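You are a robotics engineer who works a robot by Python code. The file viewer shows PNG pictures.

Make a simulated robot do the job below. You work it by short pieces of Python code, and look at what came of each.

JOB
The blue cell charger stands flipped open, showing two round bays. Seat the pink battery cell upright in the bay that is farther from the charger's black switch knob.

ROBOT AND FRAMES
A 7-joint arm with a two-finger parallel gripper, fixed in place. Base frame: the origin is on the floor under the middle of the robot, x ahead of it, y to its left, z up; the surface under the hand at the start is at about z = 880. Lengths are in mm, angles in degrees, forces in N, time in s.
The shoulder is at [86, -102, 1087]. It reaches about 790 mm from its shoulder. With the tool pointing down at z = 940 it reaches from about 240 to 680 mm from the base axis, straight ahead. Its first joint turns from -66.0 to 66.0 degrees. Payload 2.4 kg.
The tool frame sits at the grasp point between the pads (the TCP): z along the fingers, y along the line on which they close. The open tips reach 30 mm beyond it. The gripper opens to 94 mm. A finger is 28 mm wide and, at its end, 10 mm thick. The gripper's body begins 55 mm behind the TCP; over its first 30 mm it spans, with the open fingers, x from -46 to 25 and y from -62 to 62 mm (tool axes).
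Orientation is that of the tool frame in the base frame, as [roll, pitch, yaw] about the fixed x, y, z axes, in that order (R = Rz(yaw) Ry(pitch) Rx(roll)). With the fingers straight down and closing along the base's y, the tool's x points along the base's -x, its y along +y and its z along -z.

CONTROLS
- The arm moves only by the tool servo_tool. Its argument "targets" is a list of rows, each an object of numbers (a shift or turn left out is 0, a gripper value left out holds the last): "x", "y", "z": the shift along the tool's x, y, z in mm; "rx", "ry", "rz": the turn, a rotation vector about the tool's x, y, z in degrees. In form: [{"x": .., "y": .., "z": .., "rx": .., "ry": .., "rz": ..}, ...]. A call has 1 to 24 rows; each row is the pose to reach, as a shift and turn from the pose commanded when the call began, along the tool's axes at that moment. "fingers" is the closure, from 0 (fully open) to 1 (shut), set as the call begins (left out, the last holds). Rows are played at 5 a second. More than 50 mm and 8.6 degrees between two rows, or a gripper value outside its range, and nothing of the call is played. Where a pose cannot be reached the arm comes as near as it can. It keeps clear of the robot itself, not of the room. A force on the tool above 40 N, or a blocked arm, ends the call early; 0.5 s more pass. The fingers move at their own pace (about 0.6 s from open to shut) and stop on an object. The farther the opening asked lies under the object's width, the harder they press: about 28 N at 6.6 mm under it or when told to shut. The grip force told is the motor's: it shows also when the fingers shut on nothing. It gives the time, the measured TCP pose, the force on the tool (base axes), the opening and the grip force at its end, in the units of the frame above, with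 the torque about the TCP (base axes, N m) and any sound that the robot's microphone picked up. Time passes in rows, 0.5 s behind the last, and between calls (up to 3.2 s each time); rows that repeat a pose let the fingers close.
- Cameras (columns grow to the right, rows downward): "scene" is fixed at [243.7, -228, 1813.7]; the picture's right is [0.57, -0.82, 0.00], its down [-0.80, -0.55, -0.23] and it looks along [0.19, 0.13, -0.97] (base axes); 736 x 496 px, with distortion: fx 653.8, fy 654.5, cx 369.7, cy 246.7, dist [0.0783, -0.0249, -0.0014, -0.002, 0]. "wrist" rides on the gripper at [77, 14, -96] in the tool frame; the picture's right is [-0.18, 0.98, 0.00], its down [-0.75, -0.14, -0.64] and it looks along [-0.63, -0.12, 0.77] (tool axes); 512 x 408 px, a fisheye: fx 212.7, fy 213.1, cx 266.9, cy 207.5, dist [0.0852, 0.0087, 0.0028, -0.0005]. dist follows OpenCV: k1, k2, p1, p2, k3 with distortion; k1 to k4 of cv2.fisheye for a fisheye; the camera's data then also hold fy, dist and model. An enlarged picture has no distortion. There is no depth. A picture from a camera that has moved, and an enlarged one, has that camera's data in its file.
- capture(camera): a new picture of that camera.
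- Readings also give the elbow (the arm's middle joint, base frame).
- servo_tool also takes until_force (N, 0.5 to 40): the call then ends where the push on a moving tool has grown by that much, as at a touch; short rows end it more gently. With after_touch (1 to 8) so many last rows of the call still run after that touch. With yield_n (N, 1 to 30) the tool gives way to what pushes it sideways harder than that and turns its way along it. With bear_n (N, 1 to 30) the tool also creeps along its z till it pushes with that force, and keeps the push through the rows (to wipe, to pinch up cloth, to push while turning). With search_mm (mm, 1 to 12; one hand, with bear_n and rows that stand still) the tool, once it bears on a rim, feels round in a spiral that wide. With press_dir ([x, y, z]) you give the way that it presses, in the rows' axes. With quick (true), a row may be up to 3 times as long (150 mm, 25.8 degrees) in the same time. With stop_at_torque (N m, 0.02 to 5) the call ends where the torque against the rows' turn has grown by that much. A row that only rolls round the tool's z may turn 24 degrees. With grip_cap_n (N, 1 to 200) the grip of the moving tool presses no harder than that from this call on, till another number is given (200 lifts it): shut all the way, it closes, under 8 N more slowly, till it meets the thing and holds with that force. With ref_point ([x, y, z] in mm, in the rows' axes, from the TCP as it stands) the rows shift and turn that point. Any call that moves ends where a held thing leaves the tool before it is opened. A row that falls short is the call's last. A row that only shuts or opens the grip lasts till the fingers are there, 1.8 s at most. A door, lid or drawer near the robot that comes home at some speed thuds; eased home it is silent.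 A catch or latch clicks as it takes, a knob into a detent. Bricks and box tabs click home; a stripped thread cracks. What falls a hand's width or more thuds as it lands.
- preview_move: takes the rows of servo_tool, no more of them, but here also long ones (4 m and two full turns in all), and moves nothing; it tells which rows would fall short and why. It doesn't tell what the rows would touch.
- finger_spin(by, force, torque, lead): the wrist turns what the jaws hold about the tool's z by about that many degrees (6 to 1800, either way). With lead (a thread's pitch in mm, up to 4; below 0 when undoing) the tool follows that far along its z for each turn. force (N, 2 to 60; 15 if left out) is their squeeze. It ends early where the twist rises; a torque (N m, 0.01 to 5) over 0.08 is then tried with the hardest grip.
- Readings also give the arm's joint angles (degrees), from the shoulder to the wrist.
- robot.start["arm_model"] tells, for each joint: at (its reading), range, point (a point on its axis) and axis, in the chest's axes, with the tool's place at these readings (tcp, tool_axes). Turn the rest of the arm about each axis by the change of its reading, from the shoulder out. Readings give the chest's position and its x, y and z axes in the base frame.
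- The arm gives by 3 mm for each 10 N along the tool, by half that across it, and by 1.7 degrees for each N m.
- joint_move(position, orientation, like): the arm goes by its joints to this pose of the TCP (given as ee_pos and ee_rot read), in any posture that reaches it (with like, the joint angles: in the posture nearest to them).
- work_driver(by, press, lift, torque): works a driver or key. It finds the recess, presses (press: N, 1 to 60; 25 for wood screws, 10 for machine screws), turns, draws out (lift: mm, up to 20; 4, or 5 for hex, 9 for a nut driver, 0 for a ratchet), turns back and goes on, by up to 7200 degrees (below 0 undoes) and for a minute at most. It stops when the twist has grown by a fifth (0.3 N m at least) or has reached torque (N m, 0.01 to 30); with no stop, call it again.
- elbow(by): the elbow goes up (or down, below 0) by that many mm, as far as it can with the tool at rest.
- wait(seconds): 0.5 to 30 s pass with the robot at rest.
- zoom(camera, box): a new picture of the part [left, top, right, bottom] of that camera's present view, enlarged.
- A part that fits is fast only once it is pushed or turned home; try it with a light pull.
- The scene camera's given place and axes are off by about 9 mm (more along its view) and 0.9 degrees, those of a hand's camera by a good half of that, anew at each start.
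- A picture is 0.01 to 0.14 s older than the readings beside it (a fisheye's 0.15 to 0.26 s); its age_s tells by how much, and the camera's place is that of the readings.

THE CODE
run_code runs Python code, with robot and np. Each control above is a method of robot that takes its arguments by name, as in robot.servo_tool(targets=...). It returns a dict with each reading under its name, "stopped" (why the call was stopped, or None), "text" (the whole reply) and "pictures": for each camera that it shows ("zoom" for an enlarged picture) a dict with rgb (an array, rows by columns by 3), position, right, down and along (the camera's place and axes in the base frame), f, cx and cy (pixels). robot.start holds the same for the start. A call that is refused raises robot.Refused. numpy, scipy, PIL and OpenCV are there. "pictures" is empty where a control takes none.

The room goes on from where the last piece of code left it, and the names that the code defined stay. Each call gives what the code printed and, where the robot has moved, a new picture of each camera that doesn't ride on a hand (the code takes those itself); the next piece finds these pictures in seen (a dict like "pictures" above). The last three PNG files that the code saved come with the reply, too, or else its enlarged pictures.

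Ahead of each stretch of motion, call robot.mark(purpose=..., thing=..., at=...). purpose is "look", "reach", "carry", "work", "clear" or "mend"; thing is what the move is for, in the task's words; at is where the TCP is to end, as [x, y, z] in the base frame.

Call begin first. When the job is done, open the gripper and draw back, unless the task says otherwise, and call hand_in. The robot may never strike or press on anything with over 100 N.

Request:
begin()

```text
The code runs in /workdir/runs/start0.
time_s: 0.0
ee_pos: [250.5, -314.6, 1219.6]
ee_rot: [180.0, 0.1, 180.0]
force: [1.1, 0.5, -0.7]
moment: [-0.03, 0.01, 0.04]
width: 94.3
finger_force: 0.1
joint angles: [49.9, 2.5, -5.4, 100.1, 0.0, 85.3, -52.4]
elbow: [84.6, -104.1, 1413.6]
chest position: [-1.8, -1.1, 1120.6]
chest axes: [[1.0, 0.0, 0.0], [0.0, 1.0, 0.0], [0.0, 0.0, 1.0]]
at 0 s; pictures: scene
```

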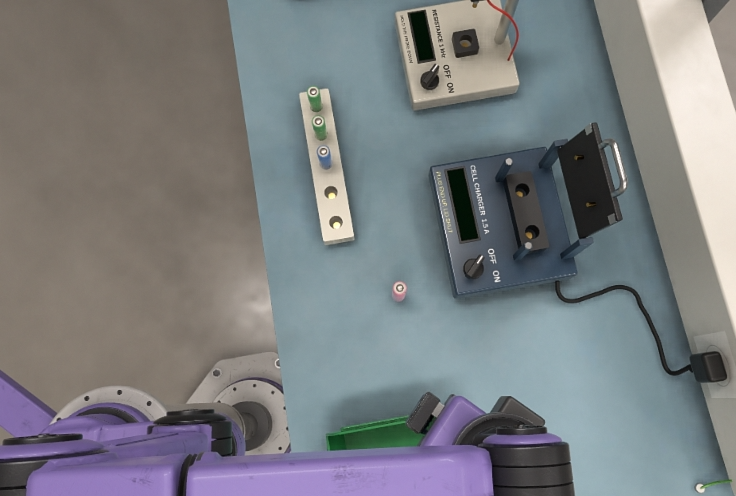

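```python
print(robot.start.keys())
print(robot.start['text'])
print(robot.start['arm_model'])
from PIL import Image
def save(p,n): Image.fromarray(p['rgb']).save(n)
s=robot.start['pictures']['scene']
print({k:v for k,v in s.items() if k!='rgb'})
z1=robot.zoom(camera='scene',box=[420,110,640,310])['pictures']['zoom']
z2=robot.zoom(camera='scene',box=[360,255,440,325])['pictures']['zoom']
w0=robot.capture(camera='wrist')['pictures']['wrist']
for p in (z1,z2,w0): print({k:v for k,v in p.items() if k!='rgb'},p['rgb'].shape)
save(z1,'z1.png');save(z2,'z2.png');save(w0,'w0.png')
```

```text
dict_keys(['stopped', 'text', 'time_s', 'ee_pos', 'ee_rot', 'force', 'moment', 'width', 'finger_force', 'joint angles', 'elbow', 'chest position', 'chest axes', 'pictures', 'arm_model'])
time_s: 0.0
ee_pos: [250.5, -314.6, 1219.6]
ee_rot: [180.0, 0.1, 180.0]
force: [1.1, 0.5, -0.7]
moment: [-0.03, 0.01, 0.04]
width: 94.3
finger_force: 0.1
joint angles: [49.9, 2.5, -5.4, 100.1, 0.0, 85.3, -52.4]
elbow: [84.6, -104.1, 1413.6]
chest position: [-1.8, -1.1, 1120.6]
chest axes: [[1.0, 0.0, 0.0], [0.0, 1.0, 0.0], [0.0, 0.0, 1.0]]
{'at': [49.87, 2.54, -5.4, 100.06, -0.01, 85.35, -52.41], 'range': [[-64.0, 64.0], [-129.0, 129.0], [-84.0, 118.0], [2.0, 147.0], [-164.0, 164.0], [-115.0, 115.0], [-172.0, 172.0]], 'point': [[0.0, 0.0, -113.0], [86.4, -102.4, -33.0], [86.4, -102.4, 0.0], [85.8, -101.7, 292.4], [139.4, -171.3, 311.8], [250.5, -315.6, 297.0], [250.5, -315.6, 234.0]], 'axis': [[0.0, 0.0, -1.0], [0.0, 0.0, -1.0], [0.7923, 0.6101, 0.0], [0.7923, 0.6101, 0.0], [0.6081, -0.7897, -0.0812], [0.7923, 0.6101, -0.0001], [-0.0002, 0.0, -1.0]], 'slides': [False, False, False, False, False, False, False], 'tcp': [250.5, -315.6, 99.0], 'tool_axes': [[-1.0, -0.0001, 0.0002], [-0.0001, 1.0, 0.0], [-0.0002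, 0.0, -1.0]]}
{'position': array([ 243.7, -228. , 1813.7]), 'right': array([ 0.5688, -0.8225,  0.    ]), 'down': array([-0.8004, -0.5535, -0.2301]), 'along': array([ 0.1893,  0.1309, -0.9732]), 'f': 653.8, 'cx': 369.7, 'cy': 246.7, 'fy': 654.5, 'dist': array([ 0.0783, -0.0249, -0.0014, -0.002 ,  0.    ]), 'model': 'radial', 'age_s': 0.066}
{'position': array([ 243.7, -228. , 1813.7]), 'right': array([ 0.5688, -0.8225,  0.    ]), 'down': array([-0.8004, -0.5535, -0.2301]), 'along': array([ 0.1893,  0.1309, -0.9732]), 'f': 1638.6, 'cx': -30.2, 'cy': 340.6, 'age_s': 0.066} (499, 736, 3)
{'position': array([ 243.7, -228. , 1813.7]), 'right': array([ 0.5688, -0.8225,  0.    ]), 'down': array([-0.8004, -0.5535, -0.2301]), 'along': array([ 0.1893,  0.1309, -0.9732]), 'f': 4675.7, 'cx': 151.2, 'cy': -59.7, 'age_s': 0.066} (499, 736, 3)
{'position': array([ 174.6, -299.4, 1314.1]), 'right': array([0.1842, 0.9829, 0.0011]), 'down': array([ 0.7535, -0.1419,  0.6419]), 'along': array([ 0.6311, -0.1174, -0.7668]), 'f': 212.7, 'cx': 266.9, 'cy': 207.5, 'fy': 213.1, 'dist': array([ 0.0852,  0.0087,  0.0028, -0.0005]), 'model': 'fisheye', 'age_s': 0.189} (408, 512, 3)
at 0 s; pictures: z1.png, z2.png, w0.png
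```

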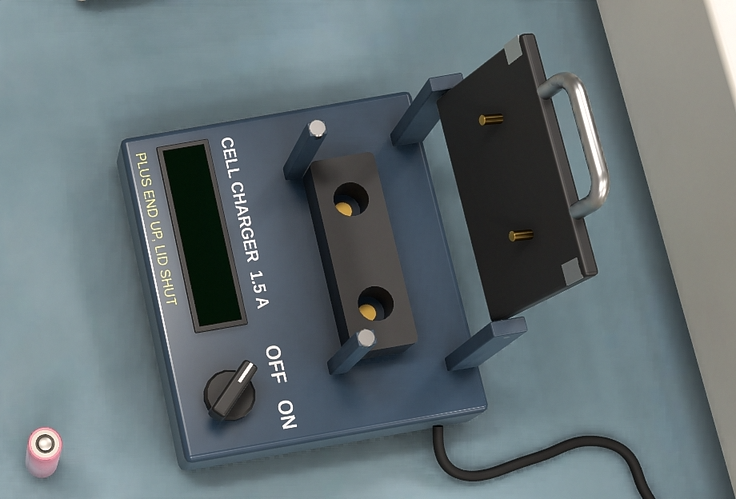

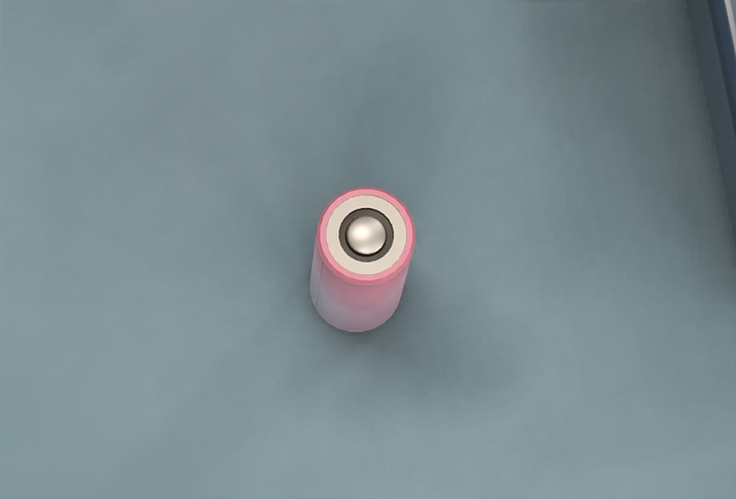

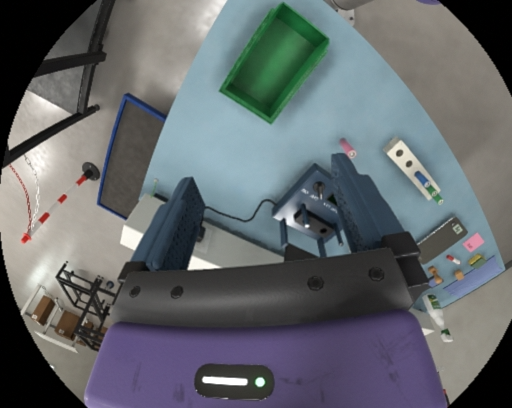

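```python
import cv2
from scipy.spatial.transform import Rotation as Rot
def ray(p,u,v):
    if p.get('model')=='fisheye':
        K=np.array([[p['f'],0,p['cx']],[0,p['fy'],p['cy']],[0,0,1]])
        x,y=cv2.fisheye.undistortPoints(np.array([[[u,v]]],float),K,np.array(p['dist']))[0,0]
    elif p.get('model')=='radial':
        K=np.array([[p['f'],0,p['cx']],[0,p['fy'],p['cy']],[0,0,1]])
        x,y=cv2.undistortPoints(np.array([[[u,v]]],float),K,np.array(p['dist']))[0,0]
    else:
        x=(u-p['cx'])/p['f'];y=(v-p['cy'])/p.get('fy',p['f'])
    d=p['right']*x+p['down']*y+p['along']
    return np.array(p['position'],float),d/np.linalg.norm(d)
def onz(p,u,v,z):
    o,d=ray(p,u,v);return o+d*(z-o[2])/d[2]
def tri(rs):
    A=np.zeros((3,3));b=np.zeros(3)
    for o,d in rs:
        M=np.eye(3)-np.outer(d,d);A+=M;b+=M@o
    x=np.linalg.solve(A,b)
    return x,[float(np.linalg.norm(np.cross(x-o,d))) for o,d in rs]
def meta(p): print({k:v for k,v in p.items() if k!='rgb'},p['rgb'].shape)
np.set_printoptions(precision=2,suppress=True)
wz1=robot.zoom(camera='wrist',box=[265,130,375,260])['pictures']['zoom']
wz2=robot.zoom(camera='wrist',box=[310,115,395,183])['pictures']['zoom']
z3=robot.zoom(camera='scene',box=[480,145,600,270])['pictures']['zoom']
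for p in (wz1,wz2,z3): meta(p)
save(wz1,'a.png');save(wz2,'b.png');save(z3,'c.png')
print(onz(z2,366,235,945),onz(z2,357,286,880))
```

```text
{'position': array([ 174.6, -299.4, 1314.1]), 'right': array([0.18, 0.98, 0.  ]), 'down': array([ 0.75, -0.14,  0.64]), 'along': array([ 0.63, -0.12, -0.77]), 'f': 764.0, 'cx': 44.4, 'cy': 307.4, 'age_s': 0.189} (512, 512, 3)
{'position': array([ 174.6, -299.4, 1314.1]), 'right': array([0.18, 0.98, 0.  ]), 'down': array([ 0.75, -0.14,  0.64]), 'along': array([ 0.63, -0.12, -0.77]), 'f': 1039.9, 'cx': -213.5, 'cy': 577.8, 'age_s': 0.189} (512, 512, 3)
{'position': array([ 243.7, -228. , 1813.7]), 'right': array([ 0.57, -0.82,  0.  ]), 'down': array([-0.8 , -0.55, -0.23]), 'along': array([ 0.19,  0.13, -0.97]), 'f': 2624.2, 'cx': -311.6, 'cy': 405.8, 'age_s': 0.066} (499, 736, 3)
[ 388.81 -176.79  945.  ] [ 390.   -177.29  880.  ]
at 0 s; pictures: a.png, b.png, c.png
```

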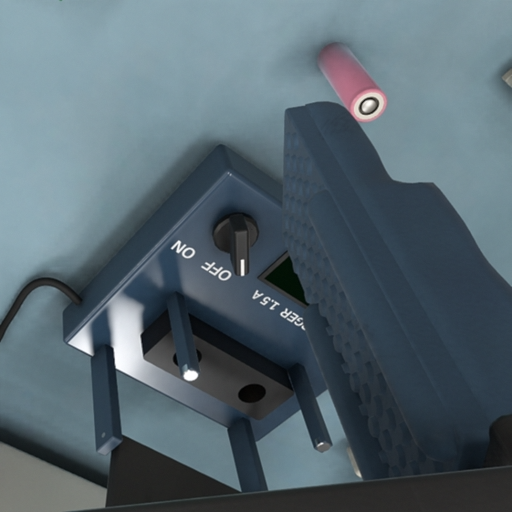

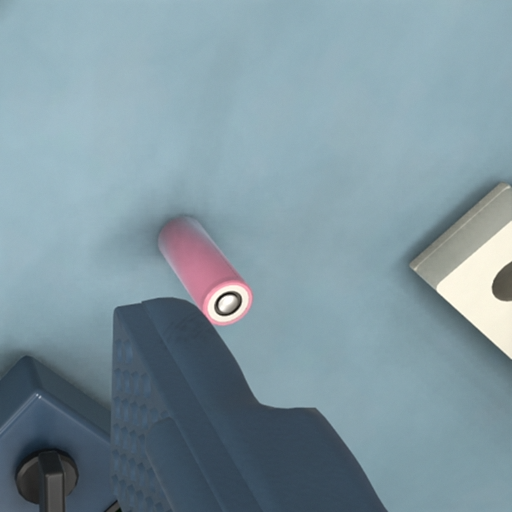

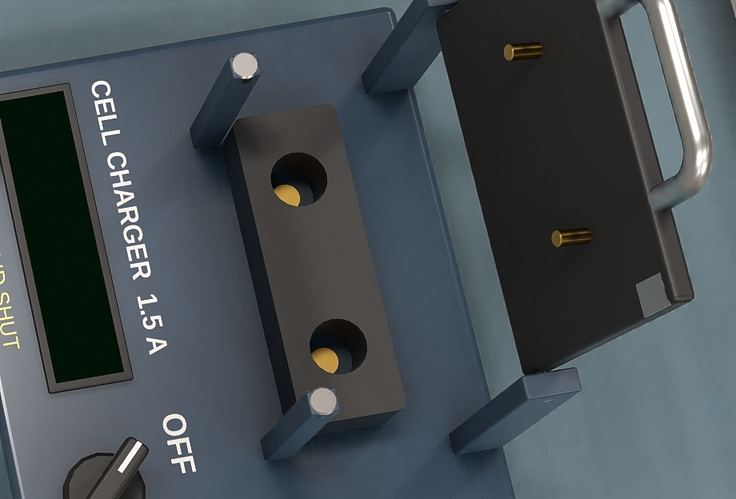

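```python
pairs={
'celltop':((z2,366,235),(wz2,228.5,302)),
'cellbot':((z2,357,286),(wz2,181,236)),
'farbay':((z3,299,179.5),(wz1,252,393)),
'nearbay':((z3,338.5,346),(wz1,187,358)),
'postfar':((z3,245,66),(wz1,323,446)),
'postnear':((z3,323,401),(wz1,190,375)),
'hingenear':((z3,553,380),(wz1,109,446)),
'corner':((z1,187,461),(wz1,229,173)),
'corner2':((z1,485,408),(wz1,66,341)),
}
for k,(a,b) in pairs.items():
    print(k,*tri([ray(*a),ray(*b)]))
```

```text
celltop [ 384.73 -169.92  937.89] [8.306515515669592, 8.306515515669613]
cellbot [ 385.18 -169.94  873.15] [9.122488631091995, 9.122488631092155]
farbay [ 604.24 -232.28  927.37] [7.955100522699167, 7.955100522699255]
nearbay [ 561.64 -276.06  925.01] [7.43669680341174, 7.436696803411618]
postfar [ 605.6  -196.08  981.49] [7.639843131155508, 7.639843131155476]
postnear [ 523.98 -278.82  978.05] [6.8748156091931385, 6.874815609193162]
hingenear [ 570.41 -336.11  986.89] [6.500174858775891, 6.500174858775964]
corner [ 429.09 -238.7   907.42] [7.154424018284496, 7.154424018284474]
corner2 [ 556.67 -361.34  894.14] [7.387538957723999, 7.3875389577239075]
at 0 s; pictures: none, as the robot has not moved
```

```python
for zz in (975,985):
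    h1=onz(z1,440,97,zz);h2=onz(z1,497,318,zz);W=np.linalg.norm(h1-h2)
    u=(h1-h2)/W;v=np.array([u[1],-u[0],0])
    bay=onz(z3,299,179.5,930)
    print('hinge',h1,h2,W,u,(h1-bay)@v)
    for zt in (1045,1055,1065,1075):
        t1=onz(z1,521,35,zt);t2=onz(z1,585,277,zt)
        print(zt,np.linalg.norm(t1-t2),(t1-bay)@v,(t1-h1)@u,(t2-h2)@u,np.linalg.norm(t1-h1))
    for zt in (1025,1035,1045): 
        t1=onz(z1,483,120,zt);print('pin',zt,(t1-bay)@v,(t1-bay)@u)
def Rof(e): return Rot.from_euler('xyz',e,degrees=True)
cmd={'p':np.array([250.5,-314.6,1219.6]),'R':Rof([180,0,180])}
def rows_for(poses):
    out=[]
    for p,R in poses:
        d=cmd['R'].inv().apply(np.array(p)-cmd['p']);r=(cmd['R'].inv()*R).as_rotvec(degrees=True)
        out.append(dict(zip(['x','y','z','rx','ry','rz'],map(float,list(d)+list(r)))))
    return out
def line(p,R,n):
    p=np.array(p,float);rv=(cmd['R'].inv()*R).as_rotvec();o=[]
    for i in range(1,n+1):
        s=0.5-0.5*np.cos(np.pi*i/n)
        o.append((cmd['p']+(p-cmd['p'])*s,cmd['R']*Rot.from_rotvec(rv*s)))
    return o
def play(poses,**k):
    r=robot.servo_tool(targets=rows_for(poses),**k)
    if r['stopped'] is None:
        cmd['p']=np.array(poses[-1][0],float);cmd['R']=poses[-1][1]
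    else:
        cmd['p']=np.array(r['ee_pos']);cmd['R']=Rof(r['ee_rot'])
    print(r['text']);return r
Rg=Rof([180,0,135.5])
print(Rg.as_matrix())
print(robot.preview_move(targets=rows_for([([385,-172,1040],Rg),([385,-172,945],Rg),([385,-172,1070],Rg),([604,-232,1070],Rg),([604,-232,970],Rg)]))['text'])
```

```text
hinge [ 664.85 -248.39  975.  ] [ 575.15 -337.02  975.  ] 126.102240843409 [0.71 0.7  0.  ] 47.583477826378605
1045 128.3451549942906 69.83728316163635 1.5174449833788415 -0.7220357867723977 73.46791470551705
1055 126.67551592840934 65.50839955681225 -2.21307596490007 -2.782962333938253 82.01341673329182
1065 125.00587686252801 61.17951595198815 -5.943596913178981 -4.843888881104027 91.21501300213347
1075 123.3362377966469 56.85063234716401 -9.674117861457852 -6.904815428269964 100.89335314731834
pin 1025 47.72130719226512 2.9593675346180612
pin 1035 43.78260671383918 -0.23895797532743013
pin 1045 39.843906235413236 -3.4372834852729213
hinge [ 659.83 -248.15  985.  ] [ 571.19 -335.72  985.  ] 124.59869677707513 [ 0.71  0.7  -0.  ] 43.881230570296914
1045 128.3451549942906 69.8372831616364 4.91851449942533 1.1754896629402105 65.55843539168283
1055 126.67551592840934 65.5083995568123 1.187993551146415 -0.8854368842256476 73.27445507848472
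1065 125.00587686252801 61.179515951988186 -2.5425273971324978 -2.946363431391424 81.8883088280105
1075 123.3362377966469 56.850632347164044 -6.273048345411371 -5.007289978557362 91.14579813679669
pin 1025 47.72130719226512 2.9593675346179036
pin 1035 43.78260671383918 -0.23895797532759275
pin 1045 39.843906235413236 -3.4372834852730856
[[-0.71  0.7   0.  ]
 [ 0.7   0.71  0.  ]
 [-0.    0.   -1.  ]]
every row is in reach
at 0 s; pictures: scene
```

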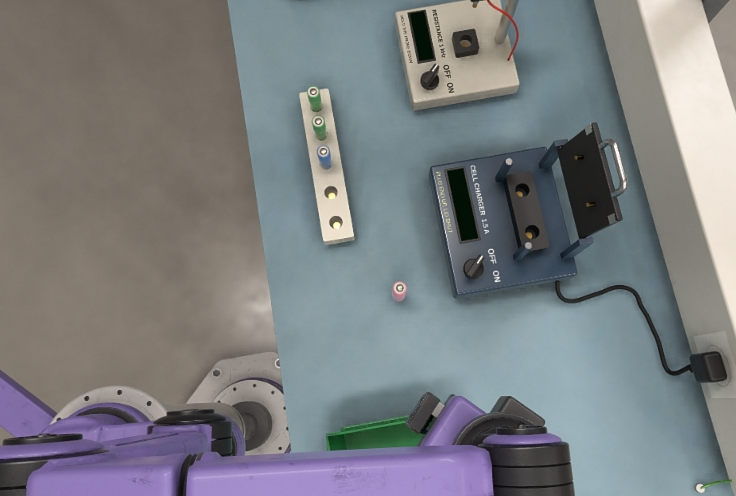

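```python
Rg=Rof([180,0,135.0])*Rot.from_rotvec([0,-7,0],degrees=True)
robot.mark(purpose='reach',thing='pink battery cell',at=[385,-172,950])
r1=play(line([362,-180,1110],Rg,10),fingers=0.52)
w1=robot.capture(camera='wrist')['pictures']['wrist'];meta(w1);save(w1,'w1.png')
```

```text
time_s: 2.5
ee_pos: [360.1, -180.7, 1110.6]
ee_rot: [179.9, 7.1, 135.0]
force: [-0.1, 1.1, 0.1]
moment: [0.0, -0.01, -0.01]
width: 45.5
finger_force: 0.0
joint angles: [19.7, 8.8, -5.6, 124.3, -2.4, 54.5, 17.6]
elbow: [124.0, -44.2, 1410.9]
joints allow a turn about the tool's z of: [170.0, -210.0]
chest position: [-1.8, -1.1, 1120.6]
chest axes: [[1.0, 0.0, 0.0], [0.0, 1.0, 0.0], [0.0, 0.0, 1.0]]
{'position': array([ 308.8, -107.7, 1196.4]), 'right': array([0.82, 0.57, 0.02]), 'down': array([ 0.37, -0.57,  0.73]), 'along': array([ 0.43, -0.59, -0.68]), 'f': 212.7, 'cx': 266.9, 'cy': 207.5, 'fy': 213.1, 'dist': array([ 0.09,  0.01,  0.  , -0.  ]), 'model': 'fisheye', 'age_s': 0.195} (408, 512, 3)
at 2 s; pictures: scene, w1.png
```

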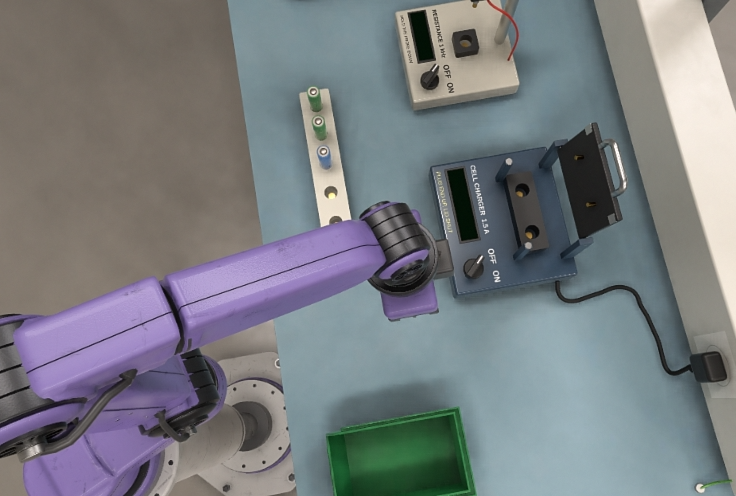

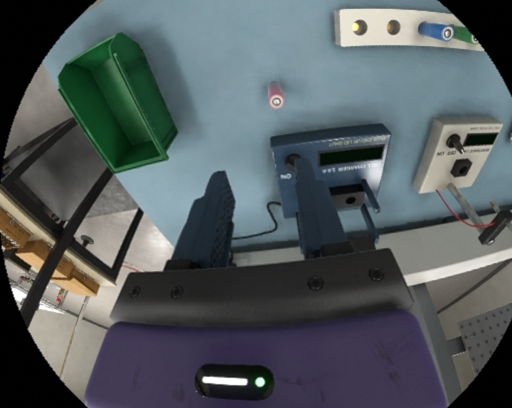

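```python
wz3=robot.zoom(camera='wrist',box=[235,60,320,128])['pictures']['zoom']
wz4=robot.zoom(camera='wrist',box=[305,160,405,255])['pictures']['zoom']
wz5=robot.zoom(camera='wrist',box=[180,110,350,270])['pictures']['zoom']
for p in (wz3,wz4,wz5): meta(p)
save(wz3,'a.png');save(wz4,'b.png');save(wz5,'c.png')
```

```text
{'position': array([ 308.8, -107.7, 1196.4]), 'right': array([0.82, 0.57, 0.02]), 'down': array([ 0.37, -0.57,  0.73]), 'along': array([ 0.43, -0.59, -0.68]), 'f': 1114.2, 'cx': 190.6, 'cy': 916.5, 'age_s': 0.195} (512, 512, 3)
{'position': array([ 308.8, -107.7, 1196.4]), 'right': array([0.82, 0.57, 0.02]), 'down': array([ 0.37, -0.57,  0.73]), 'along': array([ 0.43, -0.59, -0.68]), 'f': 923.0, 'cx': -166.8, 'cy': 255.8, 'age_s': 0.195} (512, 512, 3)
{'position': array([ 308.8, -107.7, 1196.4]), 'right': array([0.82, 0.57, 0.02]), 'down': array([ 0.37, -0.57,  0.73]), 'along': array([ 0.43, -0.59, -0.68]), 'f': 581.7, 'cx': 262.0, 'cy': 311.5, 'age_s': 0.195} (512, 512, 3)
at 2 s; pictures: a.png, b.png, c.png
```

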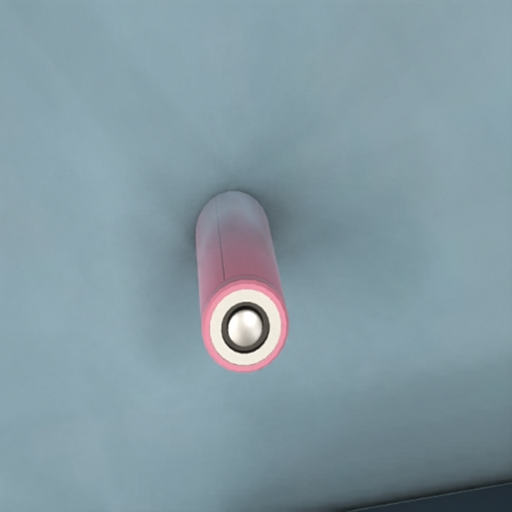

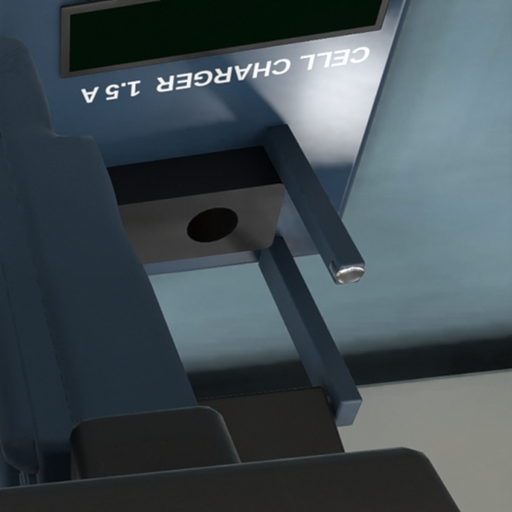

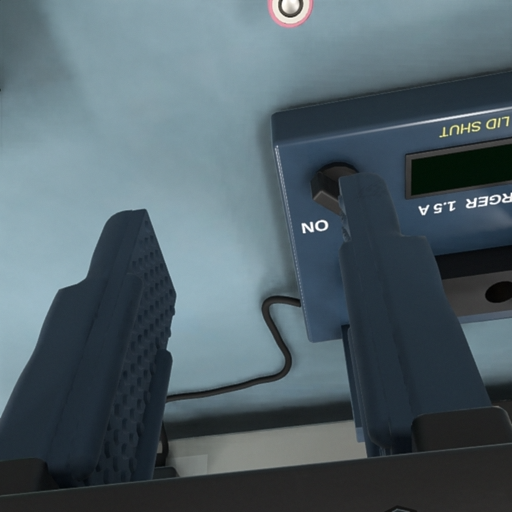

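```python
obs={k:list(v) for k,v in pairs.items()}
obs['celltop'].append((wz3,245,326));obs['cellbot'].append((wz3,233,229))
obs['farbay'].append((wz4,212.5,225));obs['postfar'].append((wz4,349,274))
obs['corner'].append((wz5,276,147))
for k in ['celltop','cellbot','farbay','postfar','corner']:
    print(k,*tri([ray(*a) for a in obs[k][1:]]))
print(robot.start['ee_pos'],r1['ee_pos'],cmd['p'])
```

```text
celltop [ 371.69 -167.9   950.37] [0.776498993576682, 0.77649899357683]
cellbot [ 371.97 -167.1   887.  ] [0.748055711365766, 0.7480557113657691]
farbay [ 578.   -228.85  947.6 ] [0.37857404383326904, 0.3785740438330417]
postfar [ 580.97 -194.6   997.42] [0.2778740659093258, 0.2778740659092409]
corner [ 414.   -235.02  924.93] [0.8132345779578208, 0.8132345779577146]
[250.5, -314.6, 1219.6] [360.1, -180.7, 1110.6] [ 362. -180. 1110.]
at 2 s; pictures: none, as the robot has not moved
```

```python
from scipy.optimize import least_squares
def Cm(p): return np.array([p['right'],p['down'],p['along']]).T
def isscene(p): return abs(p['position'][2]-1813.7)<1
def bundle(obs,extra=None,verbose=True):
    names=list(obs)
    keys=sorted({tuple(a[0]['position']) for k in names for a in obs[k] if not isscene(a[0])})
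    X0=np.array([tri([ray(*a) for a in obs[k]])[0] for k in names])
    nk=len(keys)
    def cam(x,p):
        C=Cm(p)
        if isscene(p):
            return p['position']+C@x[0:3],C@Rot.from_rotvec(x[3:6],degrees=True).as_matrix()
        o=p['position']+C@x[6:9];C2=C@Rot.from_rotvec(x[9:12],degrees=True).as_matrix()
        t=tuple(p['position'])
        if t in keys:
            i=keys.index(t);e=x[12+6*i:18+6*i]
            o=o+e[:3];C2=Rot.from_rotvec(e[3:],degrees=True).as_matrix()@C2
        return o,C2
    def res(x):
        r=list(x[0:3]/np.array([6,6,10]))+list(x[3:6]/0.6)+list(x[6:9]/3.5)+list(x[9:12]/0.35)
        for i in range(nk):
            e=x[12+6*i:18+6*i];r+=list(e[:3]/0.5)+list(e[3:]/0.1)
        X=x[12+6*nk:].reshape(-1,3)
        for k,P in zip(names,X):
            for p,u,v in obs[k]:
                o,C=cam(x,p);d=C.T@(P-o);d/=np.linalg.norm(d)
                d0=np.linalg.solve(Cm(p),ray(p,u,v)[1]);d0/=np.linalg.norm(d0)
                r+=list((d-d0)/max(1.2/p['f'],0.0005))
        if extra: r+=list(extra(dict(zip(names,X)),x))
        return np.array(r)
    S=least_squares(res,np.r_[np.zeros(12+6*nk),X0.ravel()])
    cov=np.linalg.inv(S.jac.T@S.jac);sd=np.sqrt(np.diag(cov))
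    X=dict(zip(names,S.x[12+6*nk:].reshape(-1,3)))
    if verbose:
        print('cost',S.cost,'scene',S.x[:6],'wrist',S.x[6:12],sd[6:12])
        for k,s_ in zip(names,sd[12+6*nk:].reshape(-1,3)): print(k,X[k],s_)
    return X,S.x,(lambda p:cam(S.x,p))
def ex(X,x):
    d=X['celltop']-X['cellbot']
    return [d[0]/0.5,d[1]/0.5,(X['farbay'][2]-X['nearbay'][2])/0.3,(X['postfar'][2]-X['postnear'][2])/0.3]
X,xs,camf=bundle(obs,ex)
```

```text
cost 7.924530877328522 scene [-2.29  2.38  9.91 -0.28 -0.98 -0.01] wrist [ 2.78 -0.48 -1.67 -0.17 -0.08 -0.16] [2.09 3.24 2.91 0.25 0.25 0.28]
celltop [ 372.81 -165.94  950.24] [1.94 2.12 4.95]
cellbot [ 373.   -165.64  886.78] [1.99 2.18 5.6 ]
farbay [ 579.33 -226.75  948.5 ] [2.27 2.   5.06]
nearbay [ 537.25 -268.53  948.5 ] [2.01 1.84 5.07]
postfar [ 582.47 -192.16  998.19] [2.3  2.08 4.67]
postnear [ 502.17 -271.46  998.19] [1.84 1.73 4.68]
hingenear [ 544.99 -325.69 1008.35] [2.2  1.79 4.98]
corner [ 413.5  -232.74  927.28] [1.83 1.89 5.13]
corner2 [ 528.9  -348.71  925.18] [2.38 1.92 5.74]
at 2 s; pictures: none, as the robot has not moved
```

```python
robot.mark(purpose='reach',thing='pink battery cell',at=[371,-164,960])
r2=play(line([371.1,-164.3,1003],Rg,7))
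w2=robot.capture(camera='wrist')['pictures']['wrist'];meta(w2);save(w2,'w2.png')
wz6=robot.zoom(camera='wrist',box=[205,100,325,220])['pictures']['zoom'];meta(wz6);save(wz6,'a.png')
```

```text
time_s: 4.4
ee_pos: [371.1, -165.8, 1001.4]
ee_rot: [180.0, 7.1, 135.0]
force: [0.2, 0.5, 1.0]
moment: [-0.02, 0.0, 0.03]
width: 45.5
finger_force: 0.0
joint angles: [16.8, 9.3, 9.7, 135.4, -4.8, 28.2, 22.9]
elbow: [193.3, -72.0, 1402.8]
joints allow a turn about the tool's z of: [160.0, -220.0]
chest position: [-1.8, -1.1, 1120.6]
chest axes: [[1.0, 0.0, 0.0], [0.0, 1.0, 0.0], [0.0, 0.0, 1.0]]
{'position': array([ 319.8,  -92.4, 1085.9]), 'right': array([0.82, 0.57, 0.02]), 'down': array([ 0.38, -0.57,  0.73]), 'along': array([ 0.43, -0.59, -0.68]), 'f': 212.7, 'cx': 266.9, 'cy': 207.5, 'fy': 213.1, 'dist': array([ 0.09,  0.01,  0.  , -0.  ]), 'model': 'fisheye', 'age_s': 0.2} (408, 512, 3)
{'position': array([ 319.8,  -92.4, 1085.9]), 'right': array([0.82, 0.57, 0.02]), 'down': array([ 0.38, -0.57,  0.73]), 'along': array([ 0.43, -0.59, -0.68]), 'f': 831.9, 'cx': 264.3, 'cy': 460.0, 'age_s': 0.2} (512, 512, 3)
at 4 s; pictures: scene, w2.png, a.png
```

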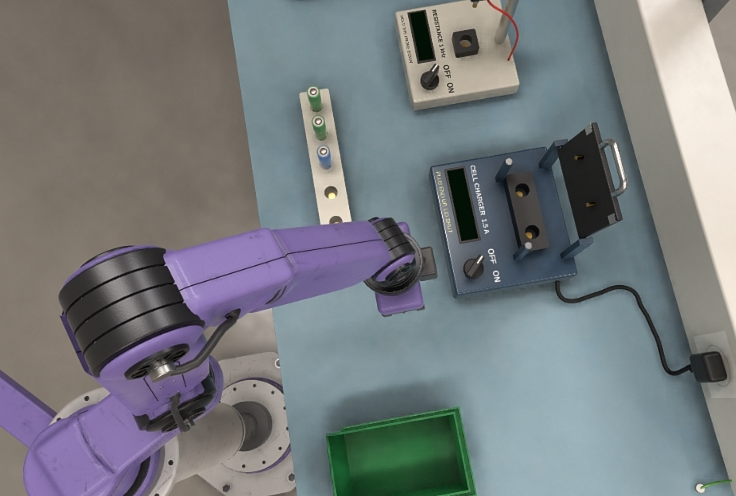

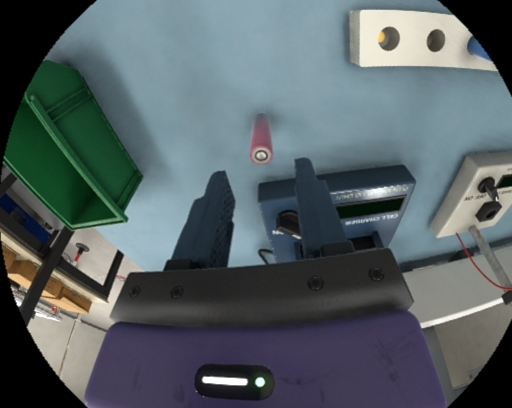

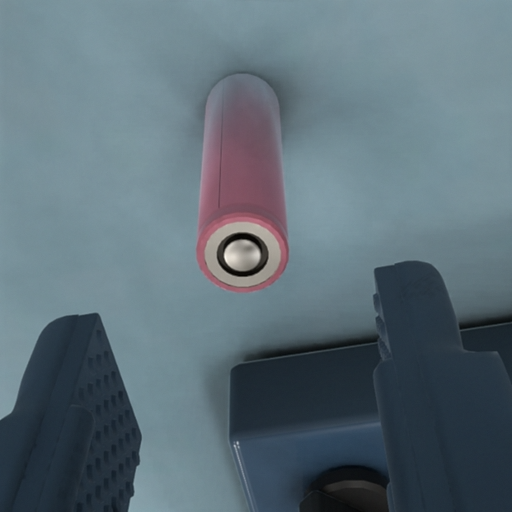

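```python
obs['celltop'].append((wz6,243,254));obs['cellbot'].append((wz6,242.5,108))
obs['corner'].append((wz6,236,444))
X,xs,camf=bundle(obs,ex)
def proj(p,P,corr=True):
    o,C=camf(p) if corr else (p['position'],Cm(p))
    d=np.linalg.solve(C,(np.atleast_2d(P)-o).T).T
    return np.c_[p['cx']+p['f']*d[:,0]/d[:,2],p['cy']+p['f']*d[:,1]/d[:,2]]
def cray(p,u,v):
    o,C=camf(p);d=C@np.linalg.solve(Cm(p),ray(p,u,v)[1]);return o,d/np.linalg.norm(d)
def totool(r,P): return Rof(r['ee_rot']).inv().apply(np.array(P)-np.array(r['ee_pos']))
def tobase(r,P): return Rof(r['ee_rot']).apply(P)+np.array(r['ee_pos'])
print(totool(r2,X['celltop']))
o,C=camf(wz6);print('dia',92/wz6['f']*(C.T@(X['celltop']-o))[2])
for f in (ray,cray):
  for (u,v,y) in [(98,314,-22.75),(141,437,-22.75),(374,269,22.75)]:
    o,d=f(wz6,u,v);o=totool(r2,o);d=Rof(r2['ee_rot']).inv().apply(d)
    print(o+d*(y-o[1])/d[1],o+d*(30-o[2])/d[2])
```

```text
cost 11.951359084447823 scene [-3.08  1.98  6.16 -0.34 -1.08 -0.08] wrist [ 3.15 -2.15 -2.39  0.01 -0.13 -0.25] [2.06 3.08 2.86 0.22 0.24 0.25]
celltop [ 371.62 -164.34  945.72] [1.83 1.9  4.08]
cellbot [ 371.59 -164.06  881.64] [1.85 1.95 4.53]
farbay [ 580.34 -225.46  943.36] [2.05 1.89 4.22]
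nearbay [ 537.92 -267.68  943.36] [1.87 1.79 4.22]
postfar [ 583.44 -190.55  993.79] [2.09 1.92 4.02]
postnear [ 502.52 -270.7   993.78] [1.75 1.69 4.02]
hingenear [ 545.91 -325.39 1003.82] [2.06 1.77 4.37]
corner [ 413.66 -231.64  920.69] [1.67 1.8  4.04]
corner2 [ 529.62 -348.68  919.7 ] [2.27 1.9  4.94]
[ 7.54  1.4  55.17]
dia 18.005398216093333
[ 15.51 -22.75  21.94] [ 11.26 -25.4   30.  ]
[ -9.65 -22.75  21.58] [-15.93 -25.53  30.  ]
[ 0.15 22.75 50.84] [11.16 21.73 30.  ]
[ 12.33 -22.75  31.37] [ 13.06 -22.3   30.  ]
[-15.13 -22.75  31.1 ] [-14.31 -22.38  30.  ]
[ 40.61  22.75 -22.05] [13.13 25.13 30.  ]
at 4 s; pictures: none, as the robot has not moved
```

```python
def conz(p,u,v,z):
    o,d=cray(p,u,v);return o+d*(z-o[2])/d[2]
U=X['postfar']-X['postnear'];U[2]=0;print(np.linalg.norm(U));U/=np.linalg.norm(U);V=np.array([U[1],-U[0],0]);print(U,np.degrees(np.arctan2(U[1],U[0])))
B=X['farbay']
def uv(P): return np.array([(P-B)@U,(P-B)@V,P[2]])
print('post',uv(X['postfar']),uv(X['postnear']),'near',uv(X['nearbay']),uv(X['hingenear']))
for z in (990,1000): print('hinge',uv(conz(z1,440,97,z)),uv(conz(z1,497,318,z)))
for z in (1060,1070,1080): print('top',uv(conz(z1,521,35,z)),uv(conz(z1,585,277,z)))
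for z in (1035,1045,1055): print('pin',uv(conz(z3,510,52,z)),uv(conz(z3,558,238,z)))
for z in (1080,1090,1100): print('handle',uv(conz(z1,575,85,z)),uv(conz(z1,600,195,z)))
k=conz(z1,229,396,925);print('knob',k,np.linalg.norm((k-X['farbay'])[:2]),np.linalg.norm((k-X['nearbay'])[:2]))
print('bay dia',np.linalg.norm(conz(z3,271,179.5,943)-conz(z3,327.5,179.5,943)))
for z in (918,921,924): print('gold',uv(conz(z3,286,198,z)))
```

```text
113.886601665776
[0.71 0.7  0.  ] 44.727146888789726
post [ 26.77 -22.62 993.79] [-87.12 -22.62 993.78] near [-59.85   0.15 943.36] [ -94.78   46.78 1003.82]
hinge [ 34.05  45.54 990.  ] [-87.83  46.21 990.  ]
hinge [  30.68   42.07 1000.  ] [ -89.71   42.73 1000.  ]
top [  34.79   67.2  1060.  ] [ -88.8   67.  1060. ]
top [  31.1    63.12 1070.  ] [ -90.84   62.92 1070.  ]
top [  27.41   59.03 1080.  ] [ -92.87   58.83 1080.  ]
pin [   3.53   47.95 1035.  ] [ -57.43   47.99 1035.  ]
pin [   0.37   44.24 1045.  ] [ -59.8    44.28 1045.  ]
pin [  -2.8    40.54 1055.  ] [ -62.18   40.58 1055.  ]
handle [  -1.5   77.7 1080. ] [ -56.01   75.46 1080.  ]
handle [  -4.79   73.35 1090.  ] [ -58.55   71.15 1090.  ]
handle [  -8.08   69.01 1100.  ] [ -61.09   66.84 1100.  ]
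knob [ 454.24 -230.48  925.  ] 126.19358752419106 91.57553808582034
bay dia 19.317830244018026
gold [  1.29   1.   918.  ]
gold [  0.48   0.19 921.  ]
gold [ -0.34  -0.62 924.  ]
at 4 s; pictures: none, as the robot has not moved
```

```python
robot.mark(purpose='reach',thing='pink battery cell',at=[370.3,-164.8,955.5])
r3=play(line([370.3,-163.7,956.5],Rg,6))
w3=robot.capture(camera='wrist')['pictures']['wrist']
wz7=robot.zoom(camera='wrist',box=[205,120,325,240])['pictures']['zoom'];meta(wz7);save(wz7,'a.png')
print(totool(r3,X['celltop']))
```

```text
time_s: 6.1
ee_pos: [371.1, -163.6, 955.6]
ee_rot: [180.0, 7.0, 135.0]
force: [0.5, -1.0, -0.3]
moment: [0.02, -0.02, 0.0]
width: 45.5
finger_force: 0.1
joint angles: [15.8, 10.3, 18.6, 137.7, -7.6, 17.2, 25.9]
elbow: [232.6, -86.9, 1389.9]
joints allow a turn about the tool's z of: [160.0, -220.0]
chest position: [-1.8, -1.1, 1120.6]
chest axes: [[1.0, 0.0, 0.0], [0.0, 1.0, 0.0], [0.0, 0.0, 1.0]]
{'position': array([ 318.8,  -90.1, 1040.7]), 'right': array([0.82, 0.57, 0.03]), 'down': array([ 0.37, -0.57,  0.73]), 'along': array([ 0.43, -0.59, -0.68]), 'f': 851.6, 'cx': 264.4, 'cy': 375.8, 'age_s': 0.198} (512, 512, 3)
[ 0.31 -0.16  9.91]
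at 6 s; pictures: scene, a.png
```

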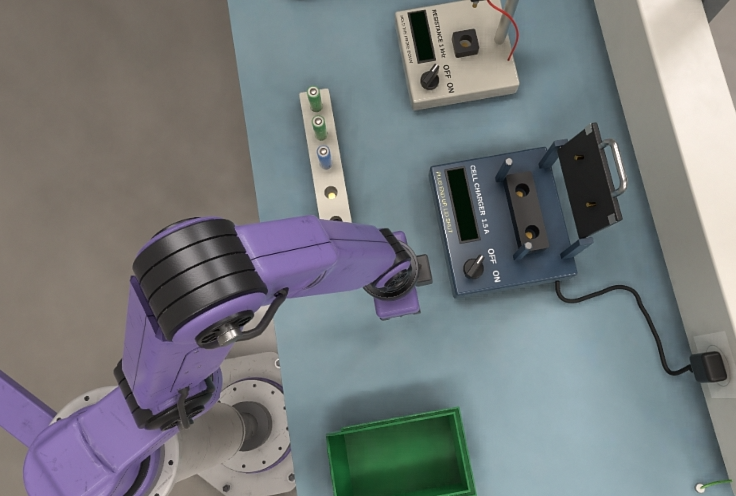

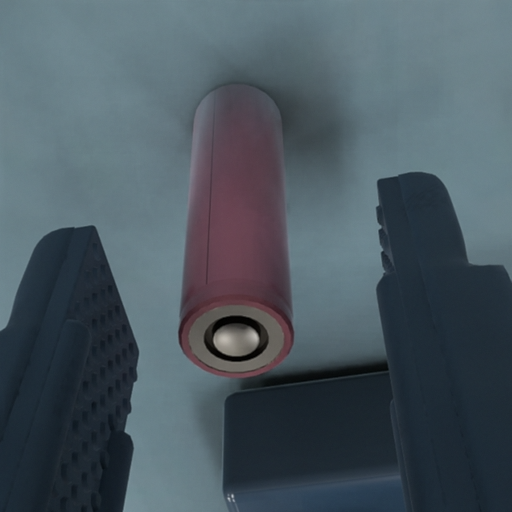

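```python
print(proj(wz7,[X['celltop'],X['cellbot']]))
r4=play([(cmd['p'],cmd['R'])],fingers=1.0)
wz8=robot.zoom(camera='wrist',box=[205,120,325,240])['pictures']['zoom'];meta(wz8);save(wz8,'a.png')
```

```text
[[239.33 345.22]
 [239.9  127.66]]
time_s: 6.8
ee_pos: [371.0, -163.7, 955.5]
ee_rot: [180.0, 7.1, 135.0]
force: [0.7, 0.0, -0.3]
mean force: [0.15, 0.13, 0.25]
moment: [0.01, -0.01, 0.0]
width: 16.9
finger_force: 27.4
joint angles: [15.8, 10.3, 18.6, 137.7, -7.6, 17.1, 25.9]
elbow: [232.6, -86.9, 1389.9]
joints allow a turn about the tool's z of: [160.0, -220.0]
chest position: [-1.8, -1.1, 1120.6]
chest axes: [[1.0, 0.0, 0.0], [0.0, 1.0, 0.0], [0.0, 0.0, 1.0]]
{'position': array([ 318.8,  -90.2, 1040.6]), 'right': array([0.82, 0.57, 0.02]), 'down': array([ 0.37, -0.57,  0.73]), 'along': array([ 0.43, -0.59, -0.68]), 'f': 851.6, 'cx': 264.4, 'cy': 375.8, 'age_s': 0.183} (512, 512, 3)
at 7 s; pictures: scene, a.png
```

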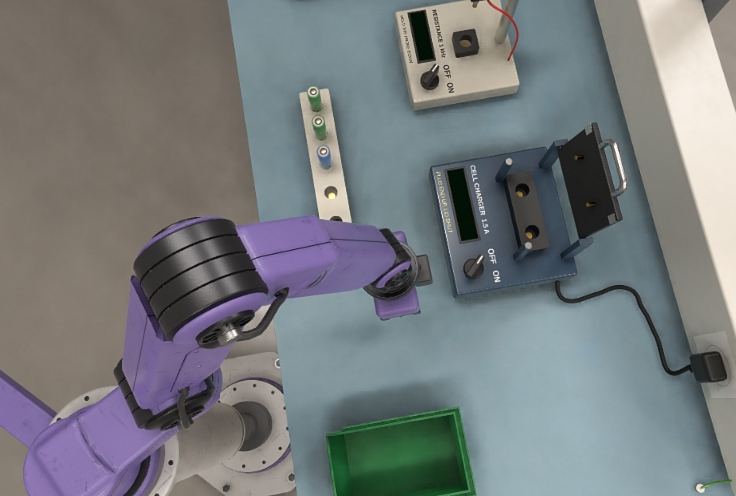

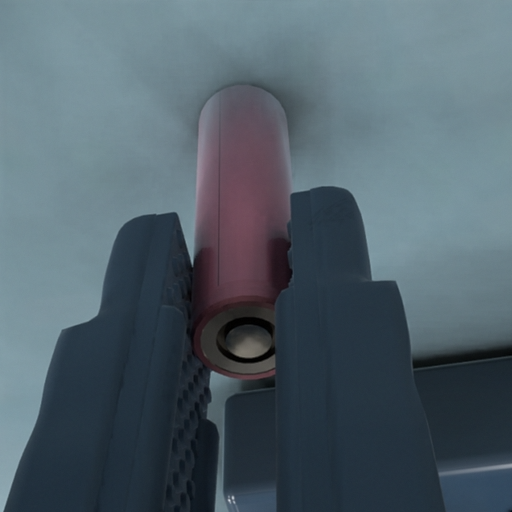

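```python
Ri=Rot.from_rotvec([0,0,-10],degrees=True)*Rg
def bez(P,R,n):
    P=[cmd['p']]+[np.array(q,float) for q in P];rv=(cmd['R'].inv()*R).as_rotvec();o=[]
    for i in range(1,n+1):
        s=0.5-0.5*np.cos(np.pi*i/n);Q=P
        while len(Q)>1: Q=[a+(b-a)*s for a,b in zip(Q,Q[1:])]
        o.append((Q[0],cmd['R']*Rot.from_rotvec(rv*s)))
    return o
path=bez([[370.3,-163.7,1075],[480,-197,1100],[578,-224,1072]],Ri,15)
print(robot.preview_move(targets=rows_for(path+[([580,-225,995],Ri)]))['text'])
robot.mark(purpose='carry',thing='pink battery cell to the bay farther from the switch knob',at=[579.5,-225,996])
r5=play(path)
w5=robot.capture(camera='wrist')['pictures']['wrist'];save(w5,'w5.png')
wz9=robot.zoom(camera='wrist',box=[225,100,310,185])['pictures']['zoom'];meta(wz9);save(wz9,'a.png')
wz10=robot.zoom(camera='wrist',box=[150,80,350,260])['pictures']['zoom'];meta(wz10);save(wz10,'b.png')
```

```text
every row is in reach
time_s: 8.8
ee_pos: [451.0, -186.9, 1073.4]
ee_rot: [-180.0, 6.7, 129.7]
force: [-0.1, 0.2, 0.2]
moment: [0.0, 0.03, -0.04]
width: 0.1
finger_force: 21.6
joint angles: [14.7, 9.1, 14.3, 108.9, -4.0, 50.9, 28.8]
elbow: [217.3, -71.1, 1394.6]
joints allow a turn about the tool's z of: [150.0, -210.0]
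chest position: [-1.8, -1.1, 1120.6]
chest axes: [[1.0, 0.0, 0.0], [0.0, 1.0, 0.0], [0.0, 0.0, 1.0]]
stopped in row 9: the held thing left the tool; the commanded pose is now the measured one
{'position': array([ 408.7, -110.9, 1160.2]), 'right': array([0.87, 0.49, 0.02]), 'down': array([ 0.32, -0.61,  0.72]), 'along': array([ 0.36, -0.63, -0.69]), 'f': 1168.4, 'cx': 252.0, 'cy': 635.8, 'age_s': 0.188} (512, 512, 3)
{'position': array([ 408.9, -110.8, 1160.2]), 'right': array([0.87, 0.49, 0.02]), 'down': array([ 0.32, -0.61,  0.72]), 'along': array([ 0.36, -0.63, -0.69]), 'f': 463.5, 'cx': 304.4, 'cy': 358.8, 'age_s': 0.189} (512, 512, 3)
at 9 s; pictures: scene, w5.png, a.png, b.png
```

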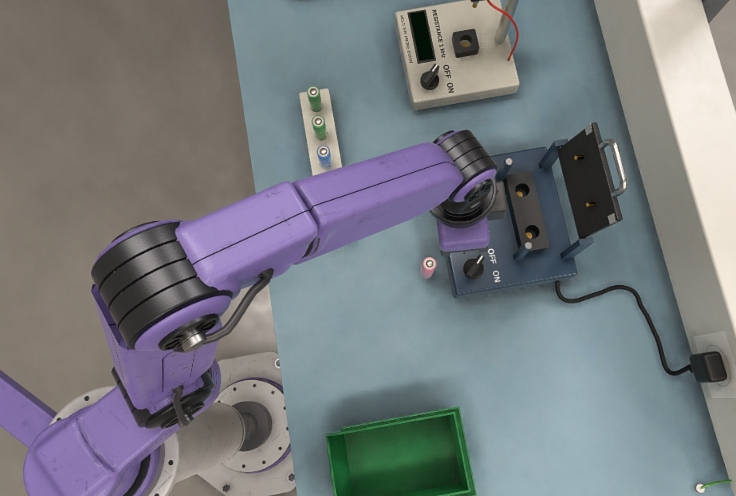

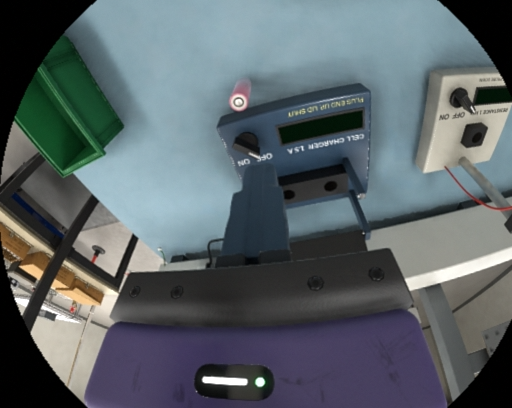

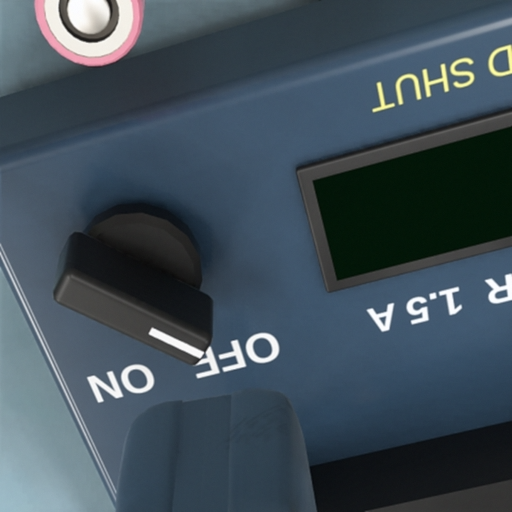

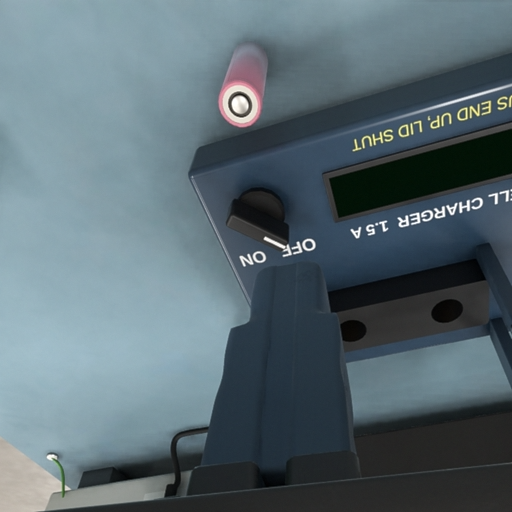

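```python
s2=robot.zoom(camera='scene',box=[390,232,470,302])['pictures']['zoom'];meta(s2);save(s2,'a.png')
wz11=robot.zoom(camera='wrist',box=[200,55,285,140])['pictures']['zoom'];meta(wz11);save(wz11,'b.png')
rr=robot.zoom(camera='wrist',box=[270,135,385,250]);wz12=rr['pictures']['zoom'];meta(wz12);save(wz12,'c.png');print(rr['text'])
for p,R in path[:10]: print(p)
```

```text
{'position': array([ 243.7, -228. , 1813.7]), 'right': array([ 0.57, -0.82,  0.  ]), 'down': array([-0.8 , -0.55, -0.23]), 'along': array([ 0.19,  0.13, -0.97]), 'f': 4670.4, 'cx': -62.4, 'cy': 104.7, 'age_s': 0.099} (499, 736, 3)
{'position': array([ 408.9, -110.8, 1160.2]), 'right': array([0.87, 0.49, 0.02]), 'down': array([ 0.32, -0.61,  0.72]), 'along': array([ 0.36, -0.63, -0.69]), 'f': 989.3, 'cx': 390.6, 'cy': 833.9, 'age_s': 0.189} (512, 512, 3)
{'position': array([ 408.9, -110.8, 1160.2]), 'right': array([0.87, 0.49, 0.02]), 'down': array([ 0.32, -0.61,  0.72]), 'along': array([ 0.36, -0.63, -0.69]), 'f': 845.5, 'cx': -12.6, 'cy': 324.3, 'age_s': 0.189} (512, 512, 3)
3.98 times; it has an f, cx and cy of its own
[ 370.34 -163.71  960.35]
[ 370.91 -163.88  971.35]
[ 373.2  -164.58  987.92]
[ 378.76 -166.25 1007.82]
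[ 388.97 -169.32 1028.48]
[ 404.58 -173.99 1047.51]
[ 425.38 -180.17 1063.07]
[ 450.23 -187.5  1074.1 ]
[ 477.24 -195.39 1080.37]
[ 504.2  -203.19 1082.43]
at 9 s; pictures: a.png, b.png, c.png
```

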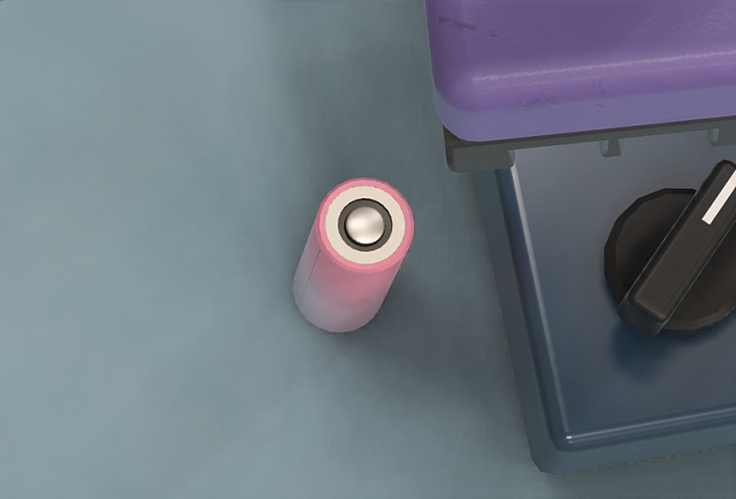

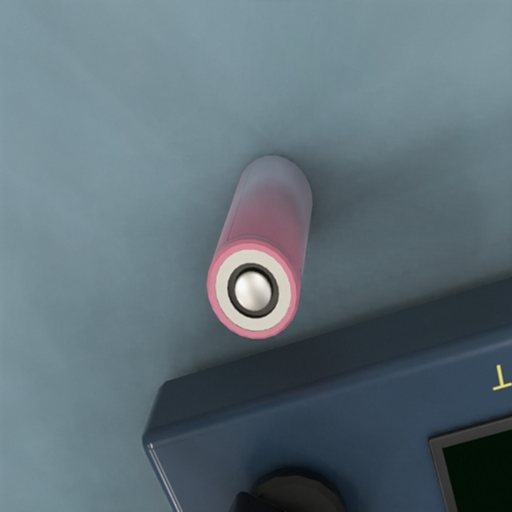

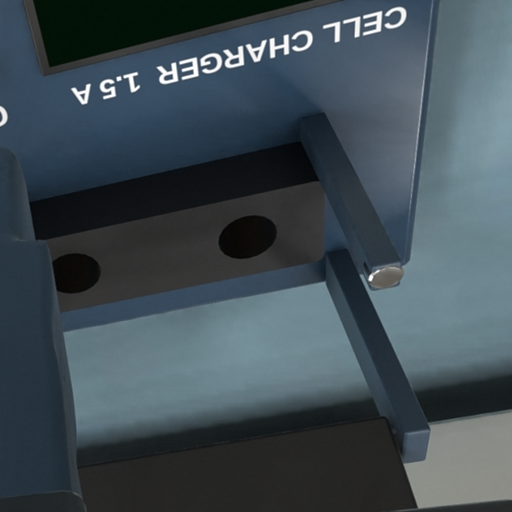

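```python
obs['celltop'].append((wz7,236.5,336));obs['cellbot'].append((wz7,237.5,123))
obs['top2']=[(s2,365,225),(wz11,253.5,289)]
obs['bot2']=[(s2,338,288),(wz11,274,198)]
obs['farbay'].append((wz12,247.5,237));obs['postfar'].append((wz12,385,276));obs['corner'].append((wz11,150,444))
obs['nearbay'].append((wz12,73,273))
def ex(X,x):
    d=X['celltop']-X['cellbot'];e=X['top2']-X['bot2']
    return [d[0]/0.5,d[1]/0.5,(X['farbay'][2]-X['nearbay'][2])/0.3,(X['postfar'][2]-X['postnear'][2])/0.3]
X,xs,camf=bundle(obs,ex)
B=X['farbay'];print(uv(X['top2']),uv(X['corner']))
for (u_,v_,y) in [(98,314,-22.75),(141,437,-22.75),(374,269,22.75)]:
    o,d=cray(wz6,u_,v_);o=totool(r2,o);d=Rof(r2['ee_rot']).inv().apply(d)
    print(o+d*(30-o[2])/d[2])
sc=robot.capture(camera='scene')['pictures']['scene']
df=np.abs(sc['rgb'].astype(int)-s['rgb'].astype(int)).clip(0,60)*4
Image.fromarray(df.astype(np.uint8)).save('d.png')
```

```text
cost 16.0620610664405 scene [-3.62  1.89  5.19 -0.4  -1.07 -0.23] wrist [ 3.17 -2.62 -2.66  0.01 -0.18 -0.47] [2.02 2.83 2.79 0.2  0.22 0.22]
celltop [ 371.36 -164.52  943.51] [1.76 1.77 3.5 ]
cellbot [ 371.15 -164.3   879.29] [1.76 1.8  3.71]
farbay [ 580.51 -225.31  941.94] [1.77 1.74 3.62]
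nearbay [ 537.92 -267.81  941.94] [1.62 1.65 3.62]
postfar [ 583.53 -190.19  992.56] [1.89 1.79 3.56]
postnear [ 502.6  -270.8   992.55] [1.61 1.56 3.57]
hingenear [ 546.17 -325.49 1002.86] [1.83 1.59 3.95]
corner [ 414.05 -232.21  918.35] [1.59 1.64 3.54]
corner2 [ 529.86 -349.04  918.58] [2.07 1.66 4.42]
top2 [ 421.44 -178.49  943.31] [1.72 1.74 3.82]
bot2 [ 420.86 -177.98  880.91] [1.74 1.78 4.23]
[ -80.06 -145.2   943.31] [-123.11 -112.24  918.35]
[ 14.17 -22.18  30.  ]
[-13.09 -22.18  30.  ]
[14.43 25.1  30.  ]
at 9 s; pictures: d.png
```

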